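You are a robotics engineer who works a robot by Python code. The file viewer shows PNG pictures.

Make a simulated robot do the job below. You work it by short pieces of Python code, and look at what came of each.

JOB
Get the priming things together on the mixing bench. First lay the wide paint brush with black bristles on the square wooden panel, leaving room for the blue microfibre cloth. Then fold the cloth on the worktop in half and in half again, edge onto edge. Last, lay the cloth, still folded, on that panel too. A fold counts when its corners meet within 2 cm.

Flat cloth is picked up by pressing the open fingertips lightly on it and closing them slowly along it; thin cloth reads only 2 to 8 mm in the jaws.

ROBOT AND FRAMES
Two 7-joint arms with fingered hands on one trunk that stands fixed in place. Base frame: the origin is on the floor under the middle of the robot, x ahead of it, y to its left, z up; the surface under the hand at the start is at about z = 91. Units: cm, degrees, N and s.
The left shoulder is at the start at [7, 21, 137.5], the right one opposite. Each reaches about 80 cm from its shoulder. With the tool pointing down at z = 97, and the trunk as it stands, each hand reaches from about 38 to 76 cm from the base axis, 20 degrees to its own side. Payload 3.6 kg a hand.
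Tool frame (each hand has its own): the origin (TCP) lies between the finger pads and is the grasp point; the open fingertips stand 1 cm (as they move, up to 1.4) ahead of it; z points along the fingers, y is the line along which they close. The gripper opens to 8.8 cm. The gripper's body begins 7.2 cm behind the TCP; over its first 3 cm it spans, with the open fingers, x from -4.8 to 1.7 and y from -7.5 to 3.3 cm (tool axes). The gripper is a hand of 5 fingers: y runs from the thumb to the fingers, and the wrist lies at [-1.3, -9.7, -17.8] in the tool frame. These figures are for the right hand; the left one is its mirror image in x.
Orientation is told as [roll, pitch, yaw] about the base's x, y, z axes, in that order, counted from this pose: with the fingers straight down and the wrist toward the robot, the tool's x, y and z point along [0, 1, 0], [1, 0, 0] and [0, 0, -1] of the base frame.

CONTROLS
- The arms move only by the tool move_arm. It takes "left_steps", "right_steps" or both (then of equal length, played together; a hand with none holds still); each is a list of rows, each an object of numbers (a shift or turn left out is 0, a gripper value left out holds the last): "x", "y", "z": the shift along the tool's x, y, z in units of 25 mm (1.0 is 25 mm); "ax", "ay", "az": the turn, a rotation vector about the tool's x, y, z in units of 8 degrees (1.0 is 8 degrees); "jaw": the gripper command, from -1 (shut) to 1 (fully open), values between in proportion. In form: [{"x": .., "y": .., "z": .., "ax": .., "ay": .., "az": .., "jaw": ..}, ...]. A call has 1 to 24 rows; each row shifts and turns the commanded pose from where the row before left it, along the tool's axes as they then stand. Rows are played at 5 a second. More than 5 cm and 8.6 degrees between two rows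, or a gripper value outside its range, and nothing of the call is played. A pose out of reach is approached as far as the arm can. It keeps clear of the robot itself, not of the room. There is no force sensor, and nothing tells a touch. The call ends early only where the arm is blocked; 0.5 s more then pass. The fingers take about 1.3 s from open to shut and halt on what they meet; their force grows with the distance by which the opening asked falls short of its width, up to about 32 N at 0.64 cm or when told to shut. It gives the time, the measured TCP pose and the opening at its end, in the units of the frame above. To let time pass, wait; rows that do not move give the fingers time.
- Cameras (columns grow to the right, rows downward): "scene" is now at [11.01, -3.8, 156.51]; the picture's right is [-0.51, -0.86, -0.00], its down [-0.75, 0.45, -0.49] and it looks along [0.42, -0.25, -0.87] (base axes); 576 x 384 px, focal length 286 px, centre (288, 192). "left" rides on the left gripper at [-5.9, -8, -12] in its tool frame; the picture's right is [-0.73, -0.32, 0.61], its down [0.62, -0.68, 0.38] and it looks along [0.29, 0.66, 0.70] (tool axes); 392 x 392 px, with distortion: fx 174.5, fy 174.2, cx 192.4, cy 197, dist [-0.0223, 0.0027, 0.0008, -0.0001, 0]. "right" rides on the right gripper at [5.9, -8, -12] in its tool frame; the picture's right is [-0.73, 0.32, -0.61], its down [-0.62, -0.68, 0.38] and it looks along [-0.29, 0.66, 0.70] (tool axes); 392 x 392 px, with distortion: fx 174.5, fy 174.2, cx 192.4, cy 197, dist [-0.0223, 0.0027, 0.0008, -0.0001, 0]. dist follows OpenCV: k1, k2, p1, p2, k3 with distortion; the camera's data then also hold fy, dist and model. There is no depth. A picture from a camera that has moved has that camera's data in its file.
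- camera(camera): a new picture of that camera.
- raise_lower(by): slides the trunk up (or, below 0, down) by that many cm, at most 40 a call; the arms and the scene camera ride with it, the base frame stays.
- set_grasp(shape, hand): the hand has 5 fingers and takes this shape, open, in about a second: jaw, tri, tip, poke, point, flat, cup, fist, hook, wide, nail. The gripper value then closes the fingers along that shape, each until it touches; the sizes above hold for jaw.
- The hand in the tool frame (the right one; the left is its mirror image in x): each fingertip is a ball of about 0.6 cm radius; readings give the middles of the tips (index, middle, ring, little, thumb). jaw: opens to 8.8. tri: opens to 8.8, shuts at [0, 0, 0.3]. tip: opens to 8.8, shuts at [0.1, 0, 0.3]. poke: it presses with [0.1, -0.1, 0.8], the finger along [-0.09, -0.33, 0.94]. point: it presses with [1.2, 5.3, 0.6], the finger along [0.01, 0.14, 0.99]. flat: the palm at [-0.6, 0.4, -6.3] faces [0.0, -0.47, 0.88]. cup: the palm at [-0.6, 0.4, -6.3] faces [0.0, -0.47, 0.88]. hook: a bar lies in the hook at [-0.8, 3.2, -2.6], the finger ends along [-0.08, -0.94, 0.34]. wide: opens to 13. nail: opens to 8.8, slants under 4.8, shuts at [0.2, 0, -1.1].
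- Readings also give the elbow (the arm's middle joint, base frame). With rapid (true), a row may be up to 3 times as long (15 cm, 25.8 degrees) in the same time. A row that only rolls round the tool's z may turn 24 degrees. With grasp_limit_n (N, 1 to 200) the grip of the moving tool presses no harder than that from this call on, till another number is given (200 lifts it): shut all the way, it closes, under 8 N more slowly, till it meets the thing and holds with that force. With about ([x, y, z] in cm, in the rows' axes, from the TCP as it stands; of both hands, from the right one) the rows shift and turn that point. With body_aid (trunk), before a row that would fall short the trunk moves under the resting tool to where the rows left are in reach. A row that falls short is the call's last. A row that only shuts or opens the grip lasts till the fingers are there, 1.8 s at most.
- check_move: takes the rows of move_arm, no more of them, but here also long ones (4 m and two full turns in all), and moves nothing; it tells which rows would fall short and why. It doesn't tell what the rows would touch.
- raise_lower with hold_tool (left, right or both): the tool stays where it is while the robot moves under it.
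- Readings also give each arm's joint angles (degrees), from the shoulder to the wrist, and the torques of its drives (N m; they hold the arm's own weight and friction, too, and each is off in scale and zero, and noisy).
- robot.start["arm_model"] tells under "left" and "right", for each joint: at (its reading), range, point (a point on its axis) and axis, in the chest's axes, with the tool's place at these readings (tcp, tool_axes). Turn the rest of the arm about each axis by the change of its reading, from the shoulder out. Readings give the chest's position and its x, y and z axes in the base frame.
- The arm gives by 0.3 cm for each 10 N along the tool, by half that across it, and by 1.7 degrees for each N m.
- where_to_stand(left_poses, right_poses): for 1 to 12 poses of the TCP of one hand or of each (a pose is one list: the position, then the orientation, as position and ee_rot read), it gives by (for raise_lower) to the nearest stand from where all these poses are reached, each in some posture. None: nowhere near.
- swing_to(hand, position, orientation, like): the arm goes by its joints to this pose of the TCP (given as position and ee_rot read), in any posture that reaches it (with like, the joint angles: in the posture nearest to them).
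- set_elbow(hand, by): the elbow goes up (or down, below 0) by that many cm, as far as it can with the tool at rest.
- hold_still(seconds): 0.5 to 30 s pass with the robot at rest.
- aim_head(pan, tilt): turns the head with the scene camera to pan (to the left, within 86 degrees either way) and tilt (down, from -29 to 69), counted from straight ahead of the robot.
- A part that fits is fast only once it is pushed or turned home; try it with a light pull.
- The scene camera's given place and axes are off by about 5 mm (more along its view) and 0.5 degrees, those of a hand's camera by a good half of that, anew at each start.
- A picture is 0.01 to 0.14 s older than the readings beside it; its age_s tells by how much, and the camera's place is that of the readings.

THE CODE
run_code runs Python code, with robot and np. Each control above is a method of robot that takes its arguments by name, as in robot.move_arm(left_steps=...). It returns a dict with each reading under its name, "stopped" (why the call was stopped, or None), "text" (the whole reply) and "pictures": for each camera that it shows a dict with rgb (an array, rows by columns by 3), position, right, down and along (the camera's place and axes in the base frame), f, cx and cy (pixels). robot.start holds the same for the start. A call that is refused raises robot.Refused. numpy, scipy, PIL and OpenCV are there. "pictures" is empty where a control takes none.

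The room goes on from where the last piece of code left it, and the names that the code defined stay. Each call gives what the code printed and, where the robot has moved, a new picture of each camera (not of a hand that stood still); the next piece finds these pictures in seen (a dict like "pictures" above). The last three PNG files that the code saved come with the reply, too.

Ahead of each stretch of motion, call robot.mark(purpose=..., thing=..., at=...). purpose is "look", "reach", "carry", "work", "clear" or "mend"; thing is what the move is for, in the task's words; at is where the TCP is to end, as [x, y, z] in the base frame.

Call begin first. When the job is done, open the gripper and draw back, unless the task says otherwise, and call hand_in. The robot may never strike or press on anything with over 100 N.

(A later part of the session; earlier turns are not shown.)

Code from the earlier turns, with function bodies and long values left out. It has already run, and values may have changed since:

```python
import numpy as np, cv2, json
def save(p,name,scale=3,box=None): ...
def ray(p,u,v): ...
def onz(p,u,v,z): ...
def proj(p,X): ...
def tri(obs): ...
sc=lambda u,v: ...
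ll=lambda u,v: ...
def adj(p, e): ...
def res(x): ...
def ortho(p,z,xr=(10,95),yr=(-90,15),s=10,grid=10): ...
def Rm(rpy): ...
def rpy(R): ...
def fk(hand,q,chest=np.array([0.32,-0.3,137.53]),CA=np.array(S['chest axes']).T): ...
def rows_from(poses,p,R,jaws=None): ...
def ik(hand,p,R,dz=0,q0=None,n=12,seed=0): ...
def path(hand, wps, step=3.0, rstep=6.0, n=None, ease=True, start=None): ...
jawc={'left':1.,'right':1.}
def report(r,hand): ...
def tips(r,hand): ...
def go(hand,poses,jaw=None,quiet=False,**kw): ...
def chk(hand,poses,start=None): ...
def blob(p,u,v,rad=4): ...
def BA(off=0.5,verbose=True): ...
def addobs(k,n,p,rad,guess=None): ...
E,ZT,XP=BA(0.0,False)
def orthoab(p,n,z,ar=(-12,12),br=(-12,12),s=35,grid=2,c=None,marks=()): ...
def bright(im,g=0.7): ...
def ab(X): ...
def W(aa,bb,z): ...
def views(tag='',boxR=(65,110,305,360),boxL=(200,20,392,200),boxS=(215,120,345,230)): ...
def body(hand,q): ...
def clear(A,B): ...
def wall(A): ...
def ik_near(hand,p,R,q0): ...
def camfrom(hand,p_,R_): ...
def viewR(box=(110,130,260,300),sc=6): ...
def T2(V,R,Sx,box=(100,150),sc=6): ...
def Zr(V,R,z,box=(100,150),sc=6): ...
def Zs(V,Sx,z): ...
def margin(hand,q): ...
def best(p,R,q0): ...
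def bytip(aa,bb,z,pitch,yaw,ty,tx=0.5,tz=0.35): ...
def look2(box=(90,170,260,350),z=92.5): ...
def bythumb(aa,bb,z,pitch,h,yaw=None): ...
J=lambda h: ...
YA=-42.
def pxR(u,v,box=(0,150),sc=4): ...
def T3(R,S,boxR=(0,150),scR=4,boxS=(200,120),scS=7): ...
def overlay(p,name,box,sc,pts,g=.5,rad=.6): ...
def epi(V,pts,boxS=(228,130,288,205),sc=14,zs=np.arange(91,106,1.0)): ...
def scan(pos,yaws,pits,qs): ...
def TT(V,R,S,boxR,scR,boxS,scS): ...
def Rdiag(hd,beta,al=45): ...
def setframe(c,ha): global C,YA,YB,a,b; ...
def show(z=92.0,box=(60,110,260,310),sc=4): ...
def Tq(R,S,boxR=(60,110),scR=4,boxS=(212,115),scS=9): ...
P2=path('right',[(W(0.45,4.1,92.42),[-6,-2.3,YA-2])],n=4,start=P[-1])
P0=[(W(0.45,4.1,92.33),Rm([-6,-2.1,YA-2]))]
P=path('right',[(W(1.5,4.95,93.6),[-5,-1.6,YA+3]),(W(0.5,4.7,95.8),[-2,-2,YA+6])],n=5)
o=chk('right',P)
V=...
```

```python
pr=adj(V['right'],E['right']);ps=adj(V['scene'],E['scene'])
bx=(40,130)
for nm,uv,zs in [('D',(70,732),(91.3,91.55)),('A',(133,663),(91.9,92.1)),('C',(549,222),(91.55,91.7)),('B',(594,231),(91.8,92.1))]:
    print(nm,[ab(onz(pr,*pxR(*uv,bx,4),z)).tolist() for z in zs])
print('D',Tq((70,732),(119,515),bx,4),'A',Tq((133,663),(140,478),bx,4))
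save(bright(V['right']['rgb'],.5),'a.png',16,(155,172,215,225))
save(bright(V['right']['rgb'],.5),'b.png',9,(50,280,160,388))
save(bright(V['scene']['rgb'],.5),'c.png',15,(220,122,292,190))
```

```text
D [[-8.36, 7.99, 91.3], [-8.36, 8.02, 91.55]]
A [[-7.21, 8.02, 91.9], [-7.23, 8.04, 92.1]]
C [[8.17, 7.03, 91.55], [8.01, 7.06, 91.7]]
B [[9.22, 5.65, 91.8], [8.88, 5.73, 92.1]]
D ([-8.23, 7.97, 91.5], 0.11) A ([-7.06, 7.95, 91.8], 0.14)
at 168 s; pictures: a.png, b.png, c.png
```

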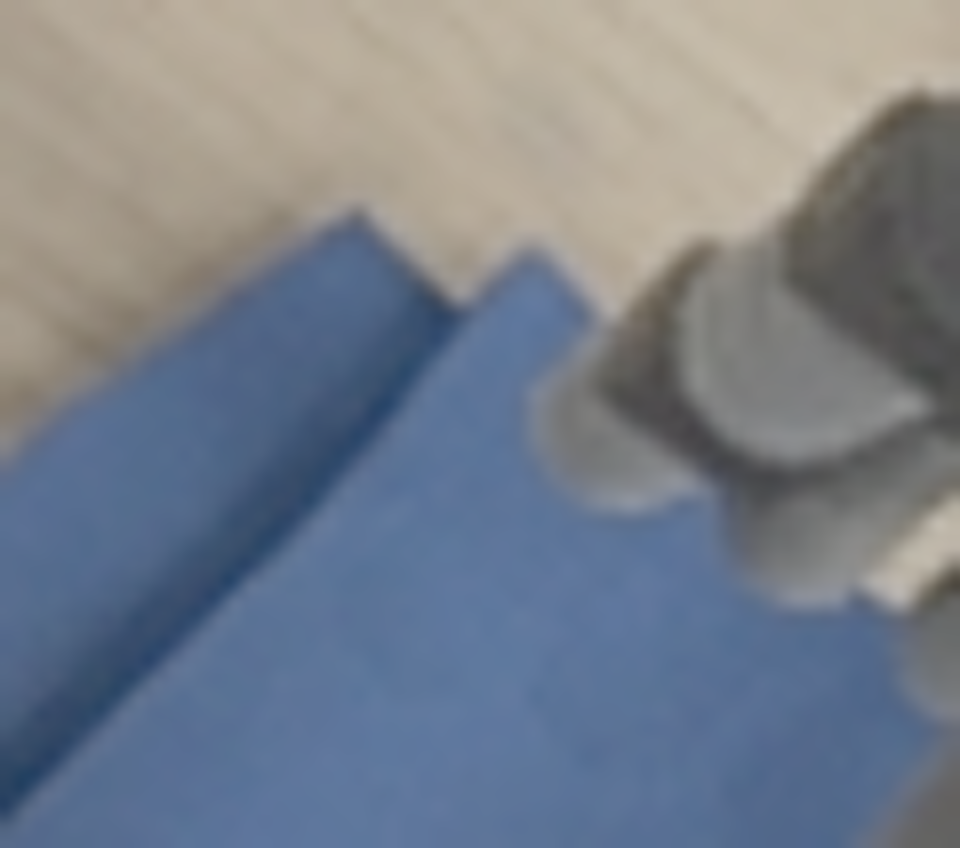

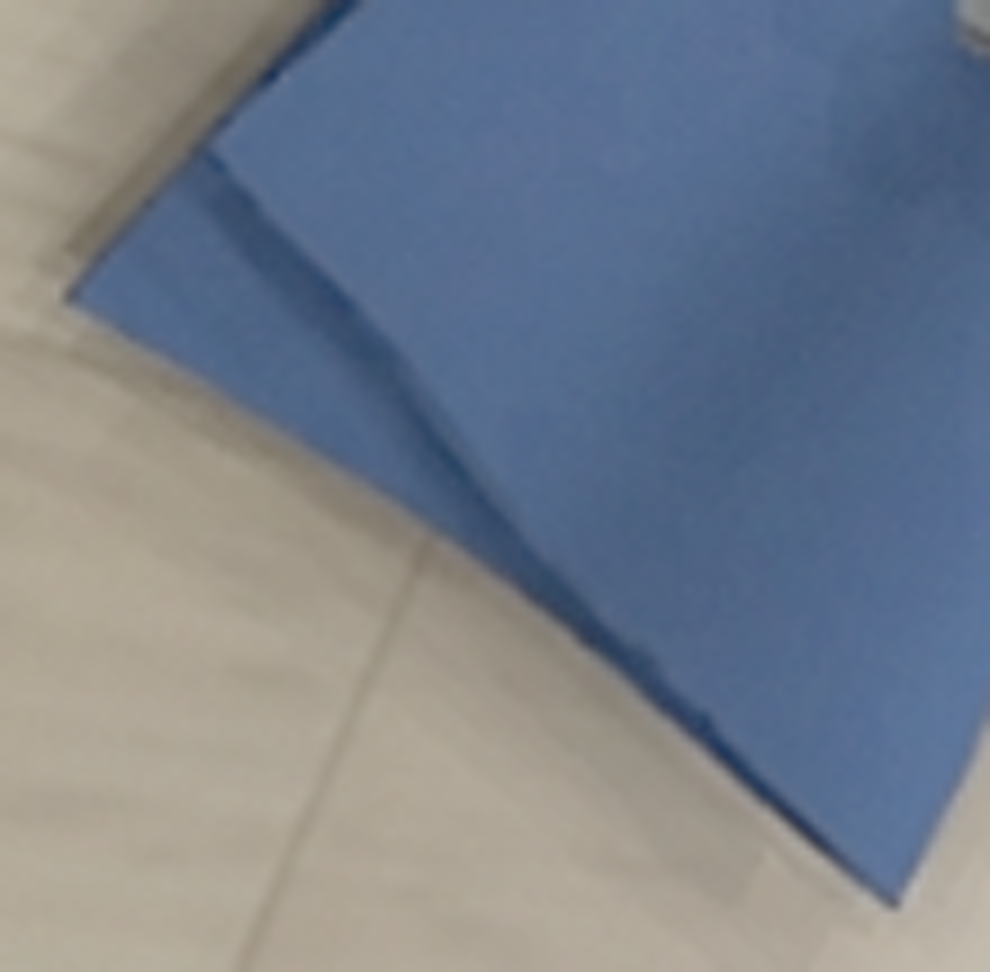

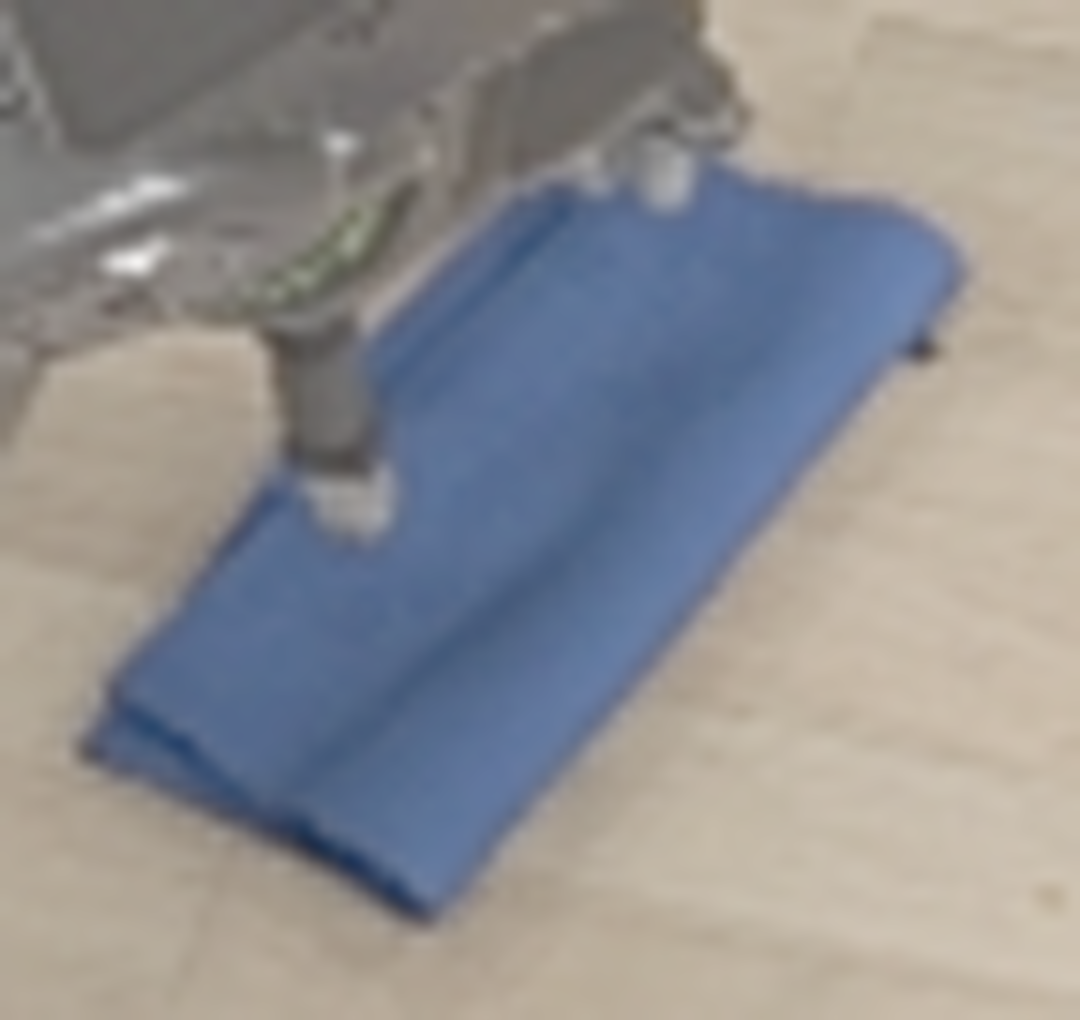

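```python
Y2=YA+2
robot.mark(purpose='reach',thing='blue microfibre cloth',at=[float(x) for x in W(-6.75,3.8,94.2)])
P=path('right',[(W(-4,4.1,95.8),[-1,-3.5,Y2+2]),(W(-6.75,3.8,94.2),[0,-5,Y2])],step=1.3,rstep=5)
Pd=path('right',[(W(-6.7,3.8,92.1),[0,-7,Y2])],n=3,start=P[-1])
Pc=path('right',[(W(-5.85,3.8,91.98),[0,-7,Y2])],n=5,start=Pd[-1],ease=False)
print(len(P));o=chk('right',P+Pd+Pc)
if o['text'].startswith('every row'):
    r=go('right',P,jaw=list(np.linspace(jawc['right'],-0.05,7)[1:])+[None]*(len(P)-6))
    print(ab(tips(r,'right')))
    V=show(91.9,(60,100,300,340),4)
```

```text
8
every row is in reach
right fingertips at the last pose, as now bent (base frame): [[56.0, -18.6, 92.1], [54.9, -19.6, 92.3], [53.7, -20.2, 92.6], [52.6, -21.0, 93.9], [51.1, -12.3, 91.3]]
t 170.4 stopped None
  position [52.97, -14.86, 94.25]
  ee_rot [0.0, -5.0, -55.9]
  opening 4.13
  fingertips [[0.52, 2.71, 0.24], [-0.87, 2.76, 0.38], [-2.31, 2.75, 0.02], [-3.56, 2.87, -1.05], [0.0, -2.66, 0.27]]
  joint angles [81.8, 13.1, -130.6, 82.9, 54.3, -79.3, 145.4]
  joint torques [17.57, -1.01, 3.2, -0.7, -0.46, -0.39, -0.04]
  elbow [36.8, -25.87, 131.26]
  cmd [ 52.95 -14.96  94.2 ] [  0.  -5. -56.] chest [0.43, -0.1, 137.5]
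[[-4.12  4.49 94.25]
 [-4.01  3.11 94.11]
 [-4.    1.67 94.47]
 [-3.93  0.42 95.55]
 [-9.45  3.78 93.75]]
at 170 s; pictures: scene, right, a.png, c.png, b.png
```

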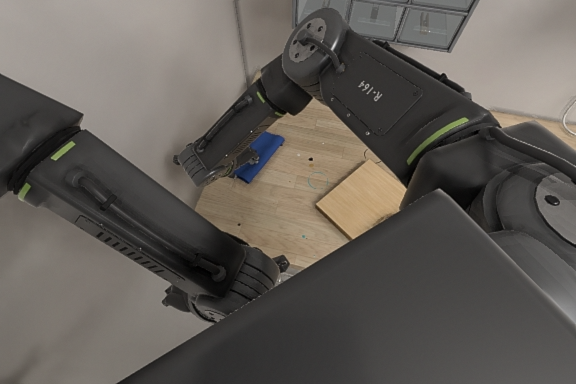

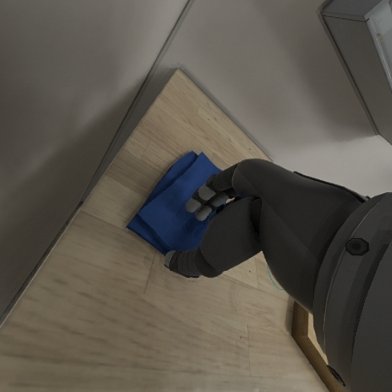

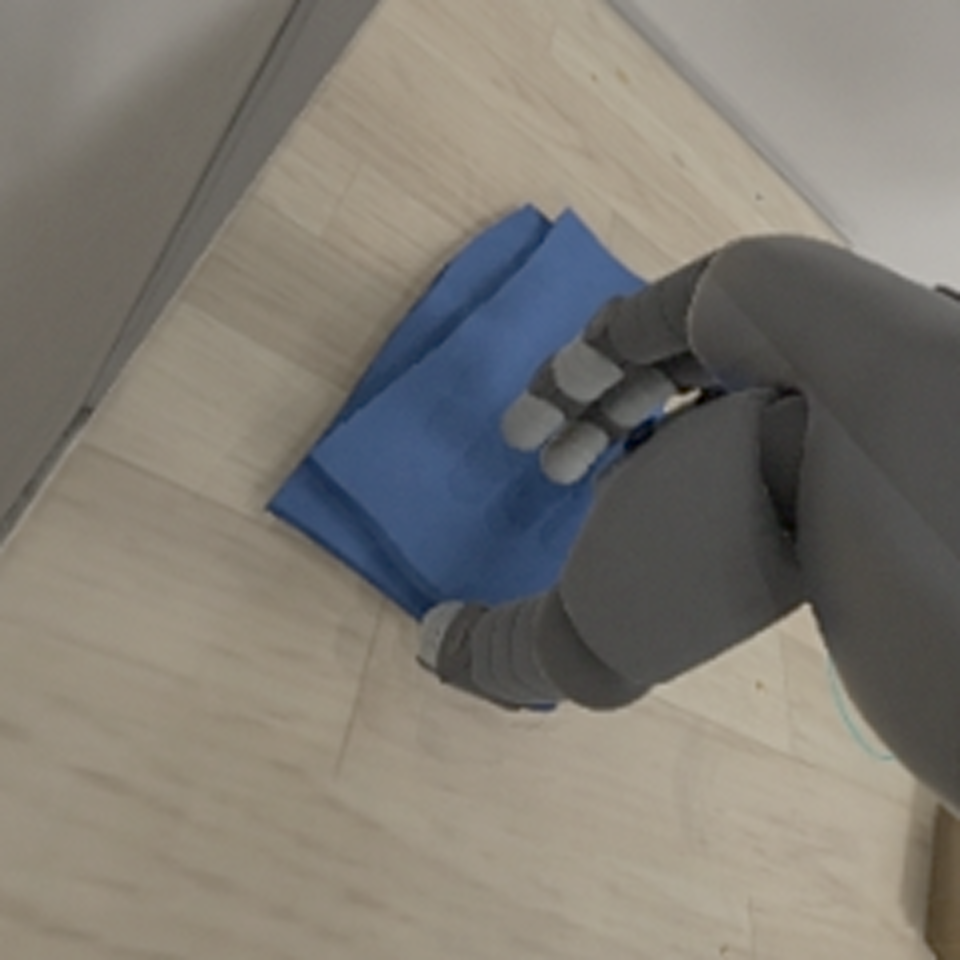

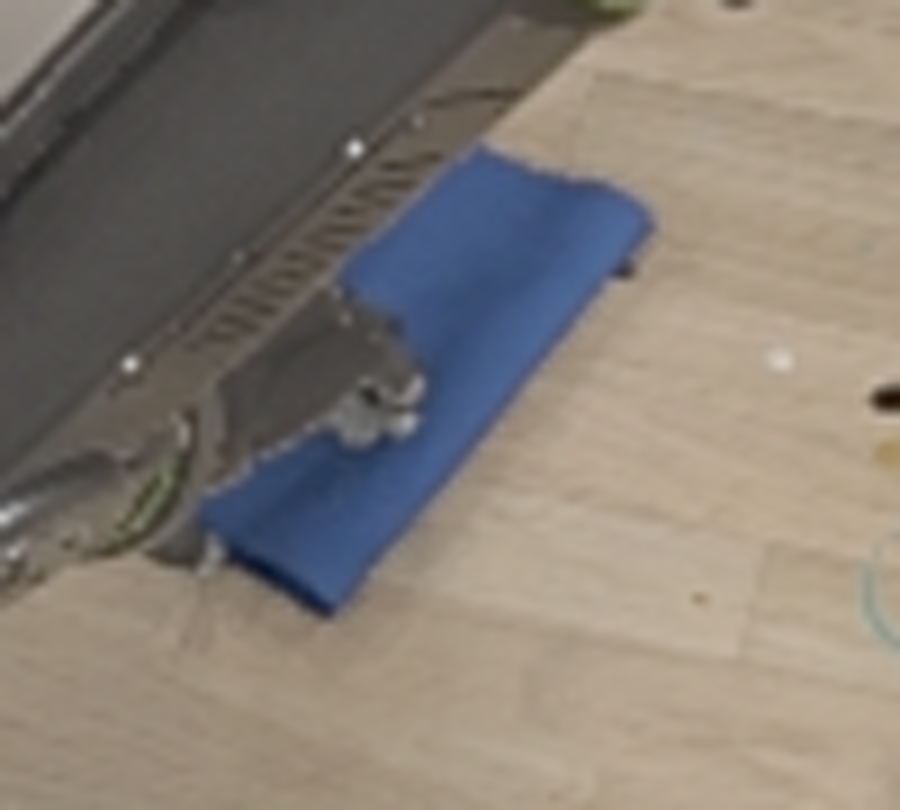

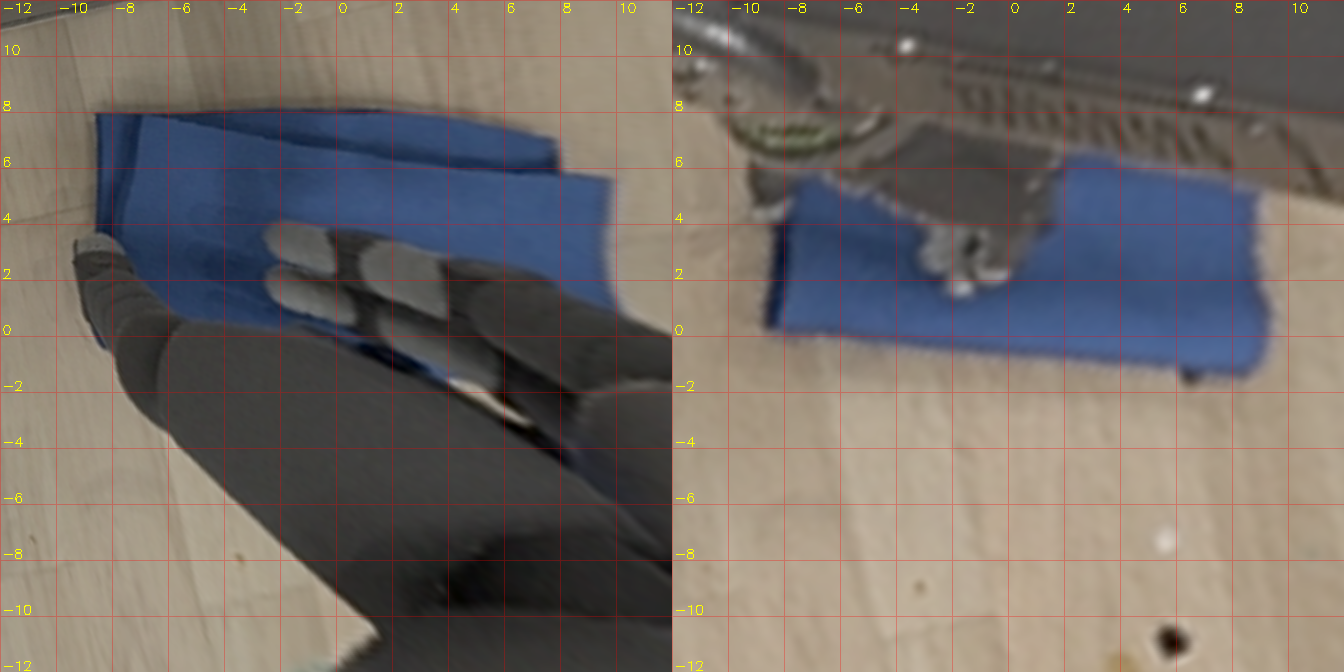

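```python
print('B',Tq((570,208),(482,146),(60,100),4))
robot.mark(purpose='reach',thing='blue microfibre cloth',at=[float(x) for x in W(-5.45,3.8,91.98)])
Pd=path('right',[(W(-6.75,3.8,92.1),[0,-7,Y2])],n=3)
Pc=path('right',[(W(-5.87,3.8,91.98),[0,-7,Y2])],n=5,start=Pd[-1],ease=False)
Pe=path('right',[(W(-5.45,3.8,91.98),[0,-7,Y2])],n=5,start=Pc[-1],ease=False)
jw=[None]*3+list(np.linspace(-0.05,-0.45,6)[1:])+[-0.54,-0.63,-0.73,-0.85,-1]
o=chk('right',Pd+Pc+Pe)
if o['text'].startswith('every row'):
    r=go('right',Pd+Pc+Pe,jaw=jw)
    print(ab(tips(r,'right')))
    V=show(91.9,(100,130,260,290),6)
```

```text
B ([9.27, 5.41, 91.9], 0.38)
every row is in reach
right fingertips at the last pose, as now bent (base frame): [[55.5, -17.9, 92.0], [54.4, -18.7, 91.9], [53.2, -19.5, 92.3], [52.1, -20.2, 93.4], [52.1, -13.8, 91.4]]
t 174.0 stopped None
  position [53.51, -15.91, 92.16]
  ee_rot [-0.1, -7.2, -55.8]
  opening 1.16
  fingertips [[0.51, 1.0, 0.22], [-0.93, 1.15, 0.32], [-2.37, 0.79, 0.12], [-3.7, 0.94, -0.95], [0.08, -0.6, -0.01]]
  joint angles [78.5, 12.1, -131.4, 77.7, 51.8, -78.2, 144.8]
  joint torques [14.99, 0.2, 2.28, -0.97, 0.19, 0.02, -0.04]
  elbow [36.6, -25.15, 129.27]
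  cmd [ 53.63 -16.06  91.98] [  0.  -7. -56.] chest [0.37, 0.04, 137.36]
[[-4.65  4.32 92.07]
 [-4.43  2.89 91.99]
 [-4.76  1.44 92.14]
 [-4.69  0.11 93.23]
 [-6.25  3.83 92.09]]
at 174 s; pictures: scene, right, a.png, c.png, b.png
```

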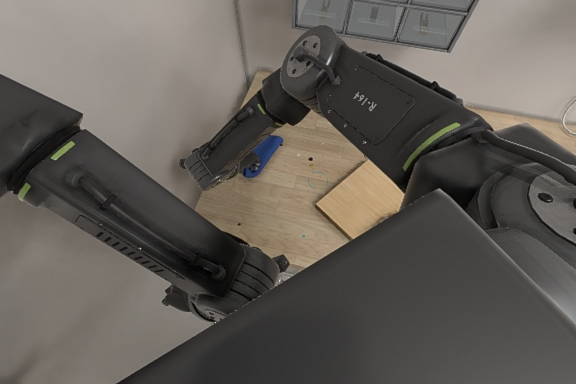

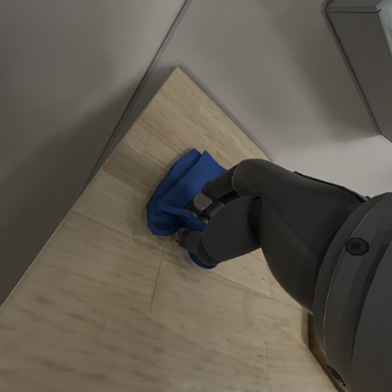

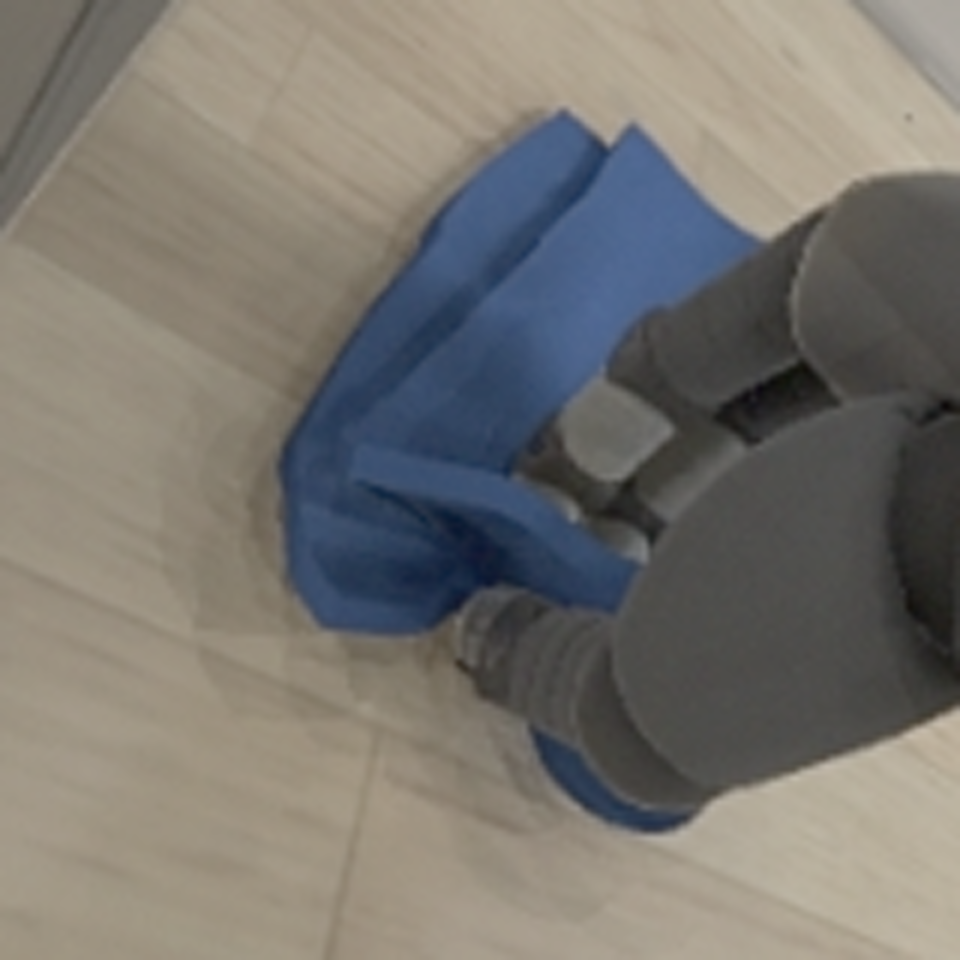

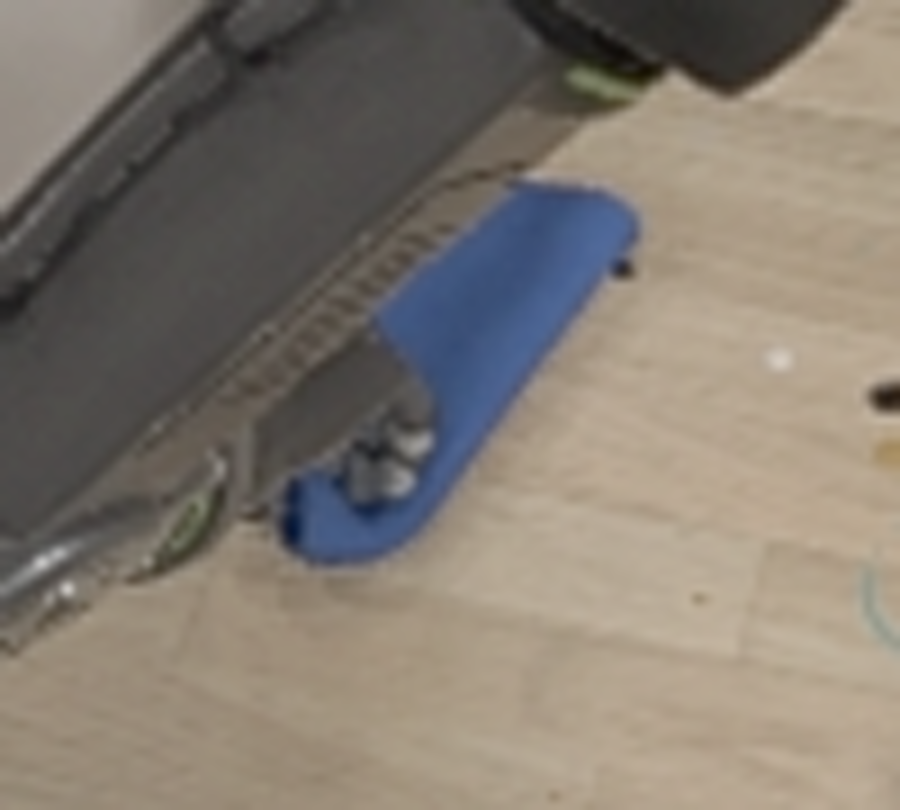

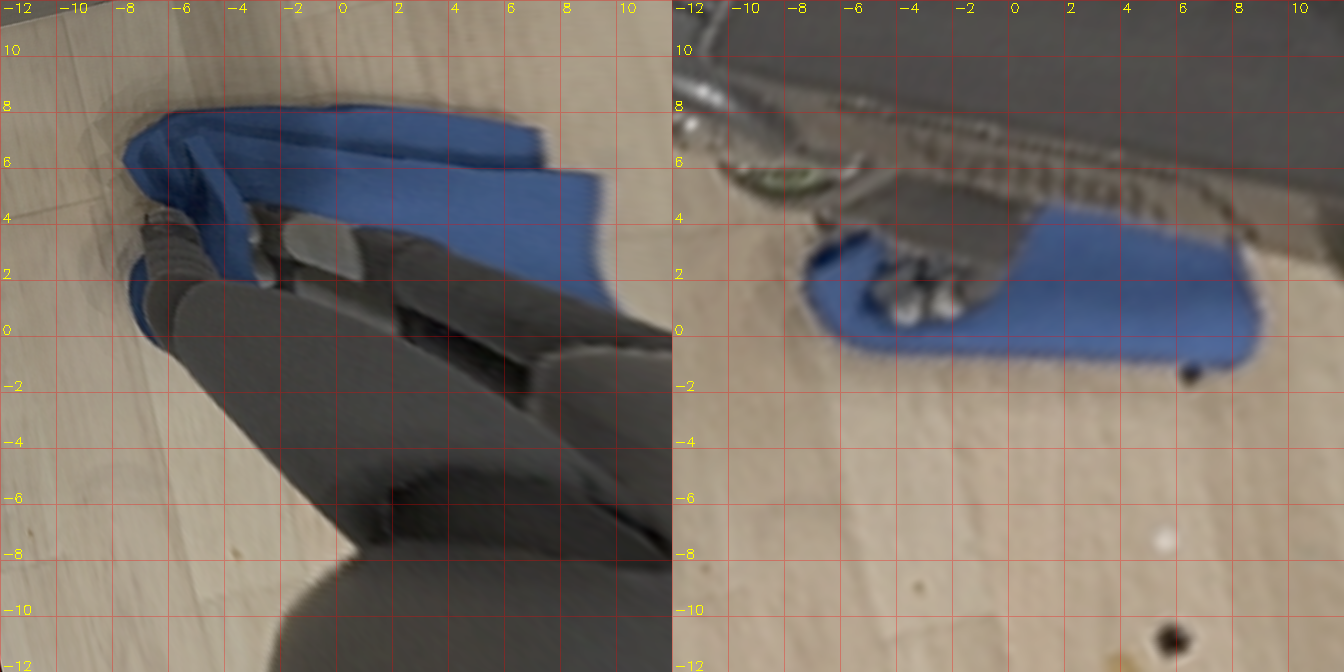

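```python
robot.mark(purpose='work',thing='blue microfibre cloth',at=[float(x) for x in W(-3.6,3.75,96.0)])
P=path('right',[(W(-5.2,3.8,93.6),[0,-4,Y2]),(W(-3.6,3.75,96.0),[0,4,Y2])],step=0.8,rstep=4)
print(len(P));o=chk('right',P)
if o['text'].startswith('every row'):
    r=go('right',P)
    print(ab(tips(r,'right')))
    V=show(91.9,(100,130,260,290),6)
```

```text
8
every row is in reach
right fingertips at the last pose, as now bent (base frame): [[55.5, -18.1, 95.8], [54.4, -18.9, 95.7], [53.0, -19.5, 95.9], [52.1, -20.4, 97.0], [54.3, -17.0, 96.1]]
t 176.1 stopped None
  position [54.63, -17.6, 95.93]
  ee_rot [-0.1, 4.1, -55.9]
  opening 0.9
  fingertips [[0.41, 1.03, 0.36], [-0.95, 1.0, 0.31], [-2.29, 0.52, 0.07], [-3.62, 0.62, -0.96], [0.03, -0.58, 0.03]]
  joint angles [84.8, 21.4, -127.5, 83.5, 59.1, -71.1, 135.1]
  joint torques [18.31, 0.37, 3.38, -1.1, -0.31, -0.26, -0.06]
  elbow [36.31, -30.0, 133.2]
  cmd [ 54.57 -17.66  96.  ] [  0.   4. -56.] chest [0.51, -0.24, 137.55]
[[-2.63  4.28 95.5 ]
 [-2.61  2.92 95.55]
 [-3.02  1.56 95.83]
 [-2.8   0.24 96.85]
 [-4.2   3.84 95.94]]
at 176 s; pictures: scene, right, a.png, c.png, b.png
```

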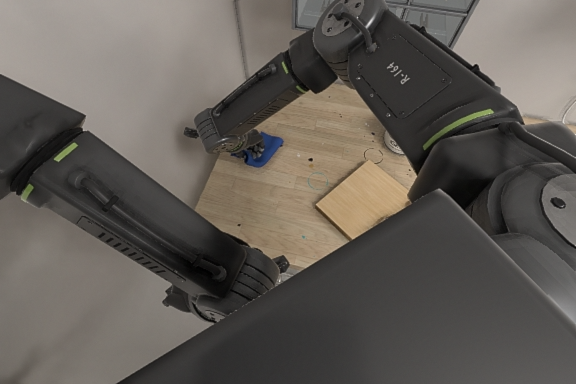

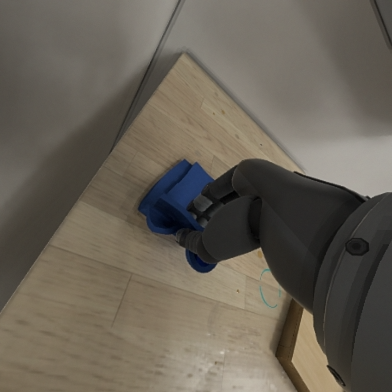

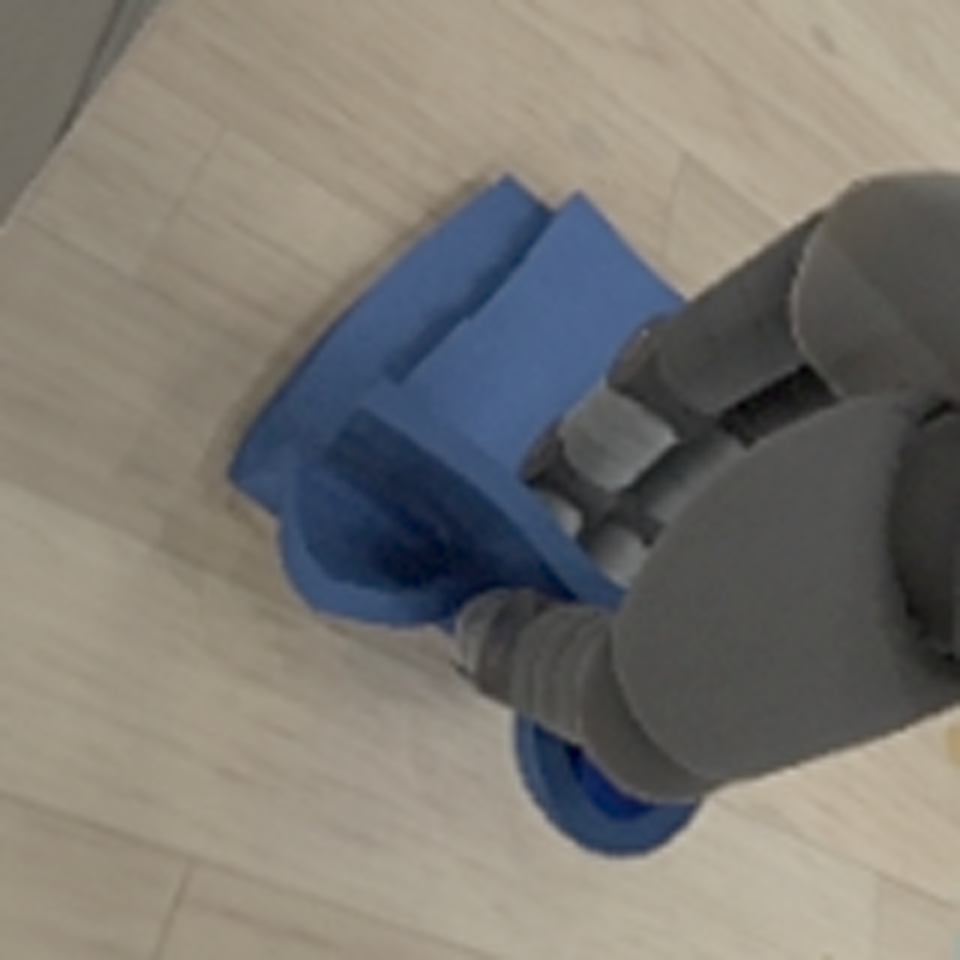

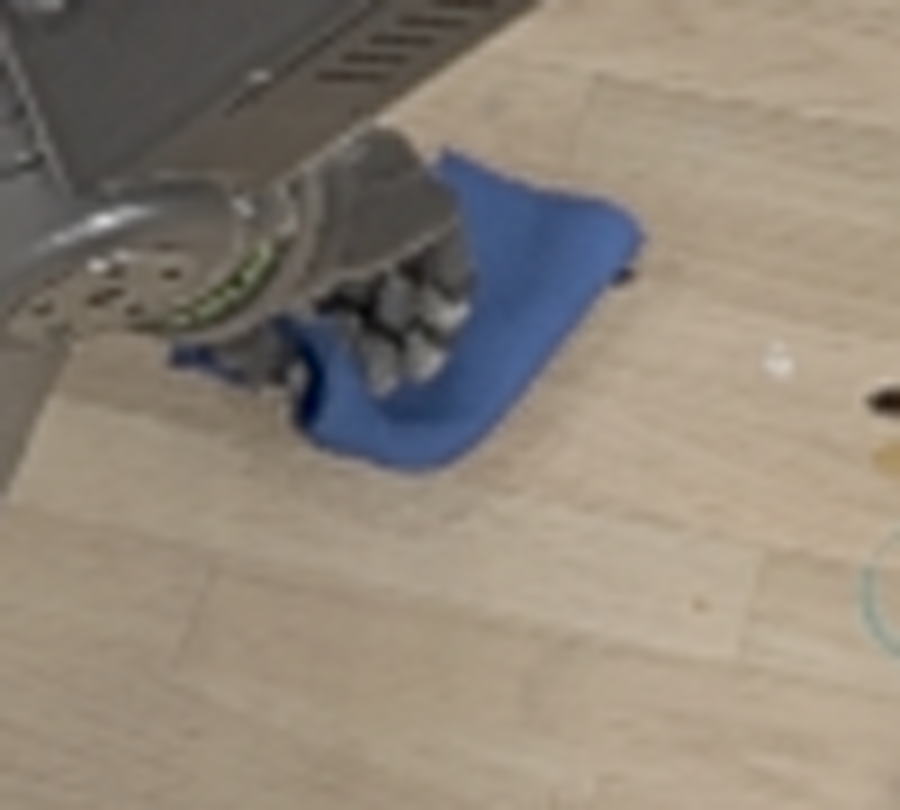

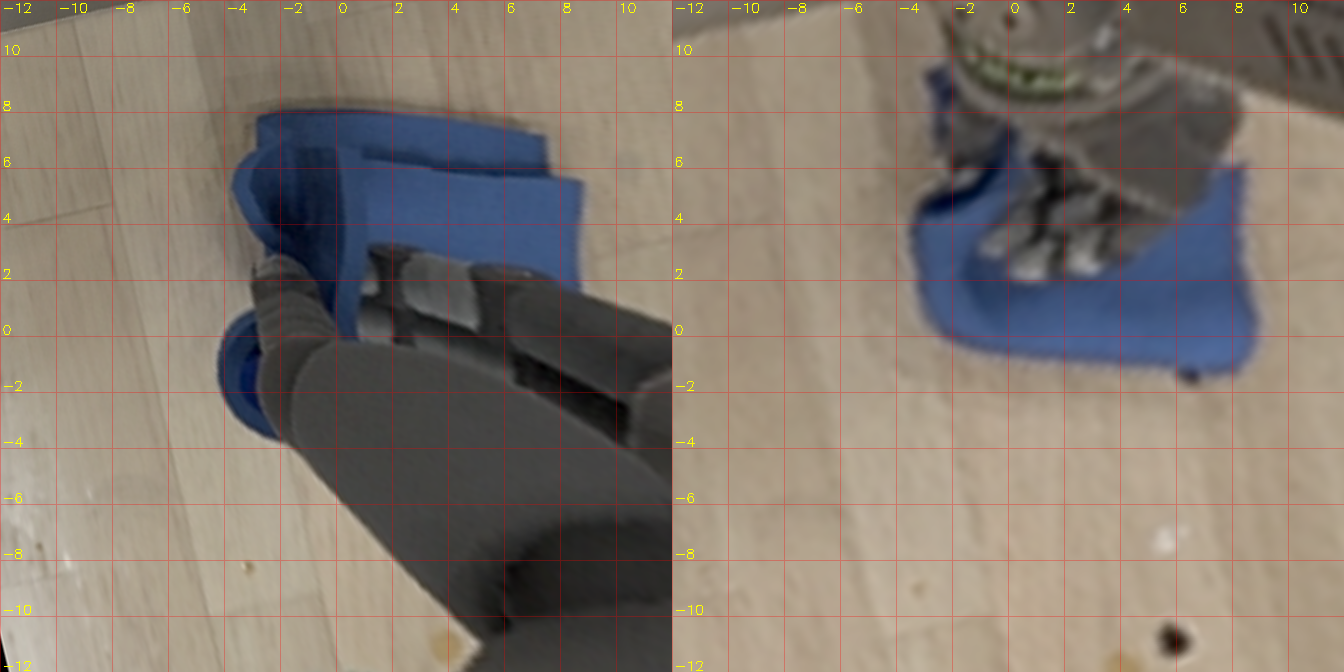

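```python
print('B',Tq((582,192),(445,148),(100,130),6))
robot.mark(purpose='work',thing='blue microfibre cloth',at=[float(x) for x in W(2.2,3.5,96.8)])
P=path('right',[(W(-1.0,3.65,97.4),[0,18,Y2+1]),(W(2.2,3.5,96.8),[0,33,Y2+3])],step=0.9,rstep=4)
print(len(P));o=chk('right',P)
if o['text'].startswith('every row'):
    r=go('right',P)
    print(ab(tips(r,'right')))
    V=show(91.9,(100,130,260,290),6)
```

```text
B ([7.77, 5.64, 92.8], 0.01)
10
every row is in reach
right fingertips at the last pose, as now bent (base frame): [[58.1, -22.9, 96.0], [57.1, -23.7, 96.0], [55.8, -24.3, 96.5], [55.1, -25.6, 97.3], [57.1, -22.1, 97.1]]
t 178.5 stopped None
  position [57.38, -22.57, 96.79]
  ee_rot [0.1, 33.1, -52.7]
  opening 0.6
  fingertips [[0.4, 0.79, 0.38], [-1.05, 0.75, 0.31], [-2.31, 0.28, 0.18], [-3.61, 0.46, -0.94], [0.08, -0.53, 0.08]]
  joint angles [79.5, 32.2, -113.3, 62.9, 90.5, -59.7, 86.4]
  joint torques [18.29, -0.08, 3.7, -1.1, -0.07, 0.06, -0.06]
  elbow [33.84, -35.1, 131.47]
  cmd [ 57.43 -22.71  96.8 ] [ -0.  33. -53.] chest [0.53, -0.29, 137.55]
[[2.470e+00 3.970e+00 9.604e+01]
 [2.600e+00 2.530e+00 9.612e+01]
 [2.400e+00 1.240e+00 9.648e+01]
 [3.280e+00 2.000e-02 9.732e+01]
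 [1.560e+00 3.560e+00 9.701e+01]]
at 179 s; pictures: scene, right, a.png, c.png, b.png
```

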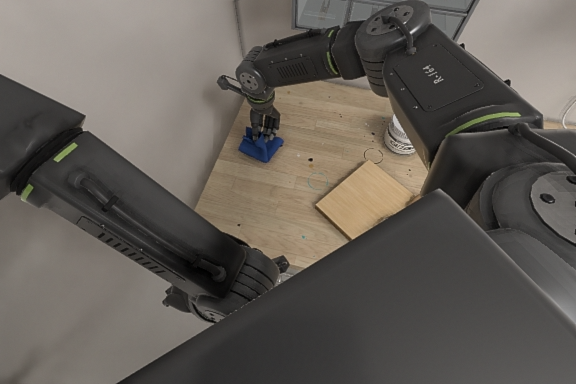

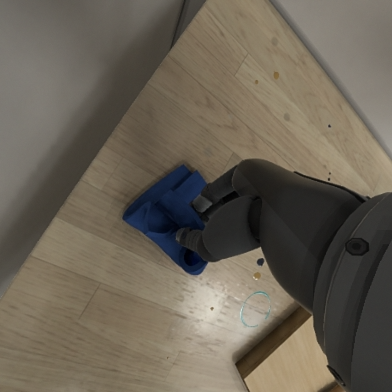

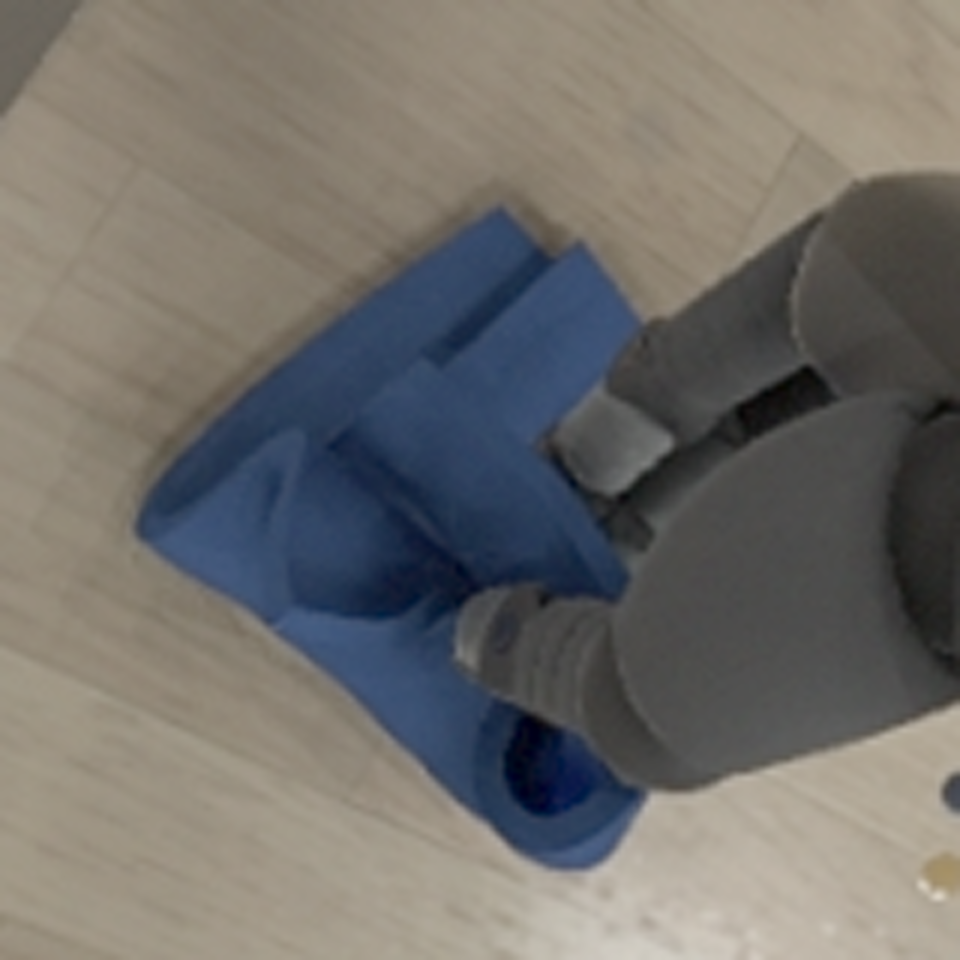

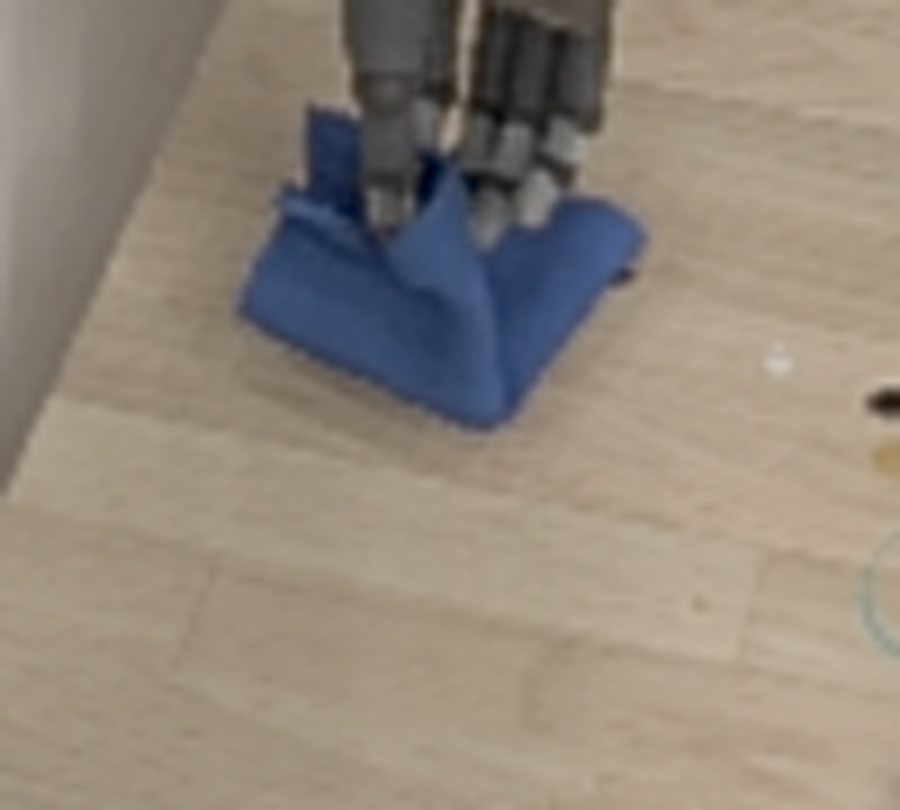

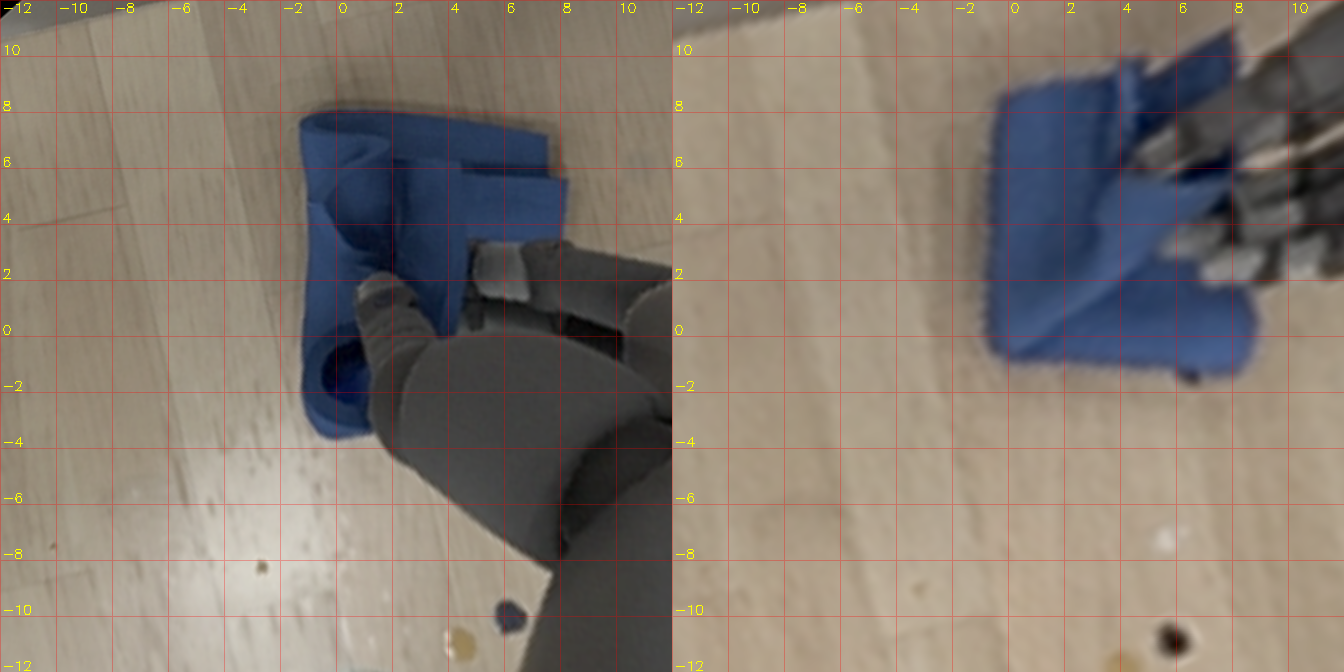

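```python
robot.mark(purpose='work',thing='blue microfibre cloth',at=[float(x) for x in W(4.1,2.95,95.2)])
P=path('right',[(W(3.4,3.2,96.2),[0,39,Y2+5]),(W(4.1,2.95,95.2),[0,44,Y2+8])],step=0.6,rstep=3)
print(len(P));o=chk('right',P)
if o['text'].startswith('every row'):
    r=go('right',P)
    print(ab(tips(r,'right')))
    V=show(91.9,(100,140,260,300),6)
```

```text
6
every row is in reach
right fingertips at the last pose, as now bent (base frame): [[58.5, -24.5, 94.4], [57.4, -25.4, 94.5], [56.3, -26.1, 95.0], [56.0, -27.7, 95.6], [57.7, -24.1, 95.5]]
t 181.1 stopped None
  position [57.95, -24.6, 95.2]
  ee_rot [0.1, 43.9, -47.9]
  opening 0.1
  fingertips [[0.65, 0.75, 0.37], [-0.92, 0.57, 0.33], [-2.34, 0.1, 0.11], [-3.59, 0.31, -0.96], [0.09, -0.45, 0.22]]
  joint angles [71.7, 26.0, -104.5, 38.1, 104.0, -66.5, 57.5]
  joint torques [19.98, 1.02, 2.51, -1.03, 0.03, -0.11, -0.03]
  elbow [33.78, -31.9, 127.96]
  cmd [ 57.97 -24.61  95.2 ] [ -0.  44. -48.] chest [0.52, -0.28, 137.55]
[[ 4.24  3.63 94.41]
 [ 4.41  2.06 94.57]
 [ 4.48  0.63 95.05]
 [ 5.58 -0.44 95.67]
 [ 3.59  2.94 95.35]]
at 181 s; pictures: scene, right, a.png, c.png, b.png
```

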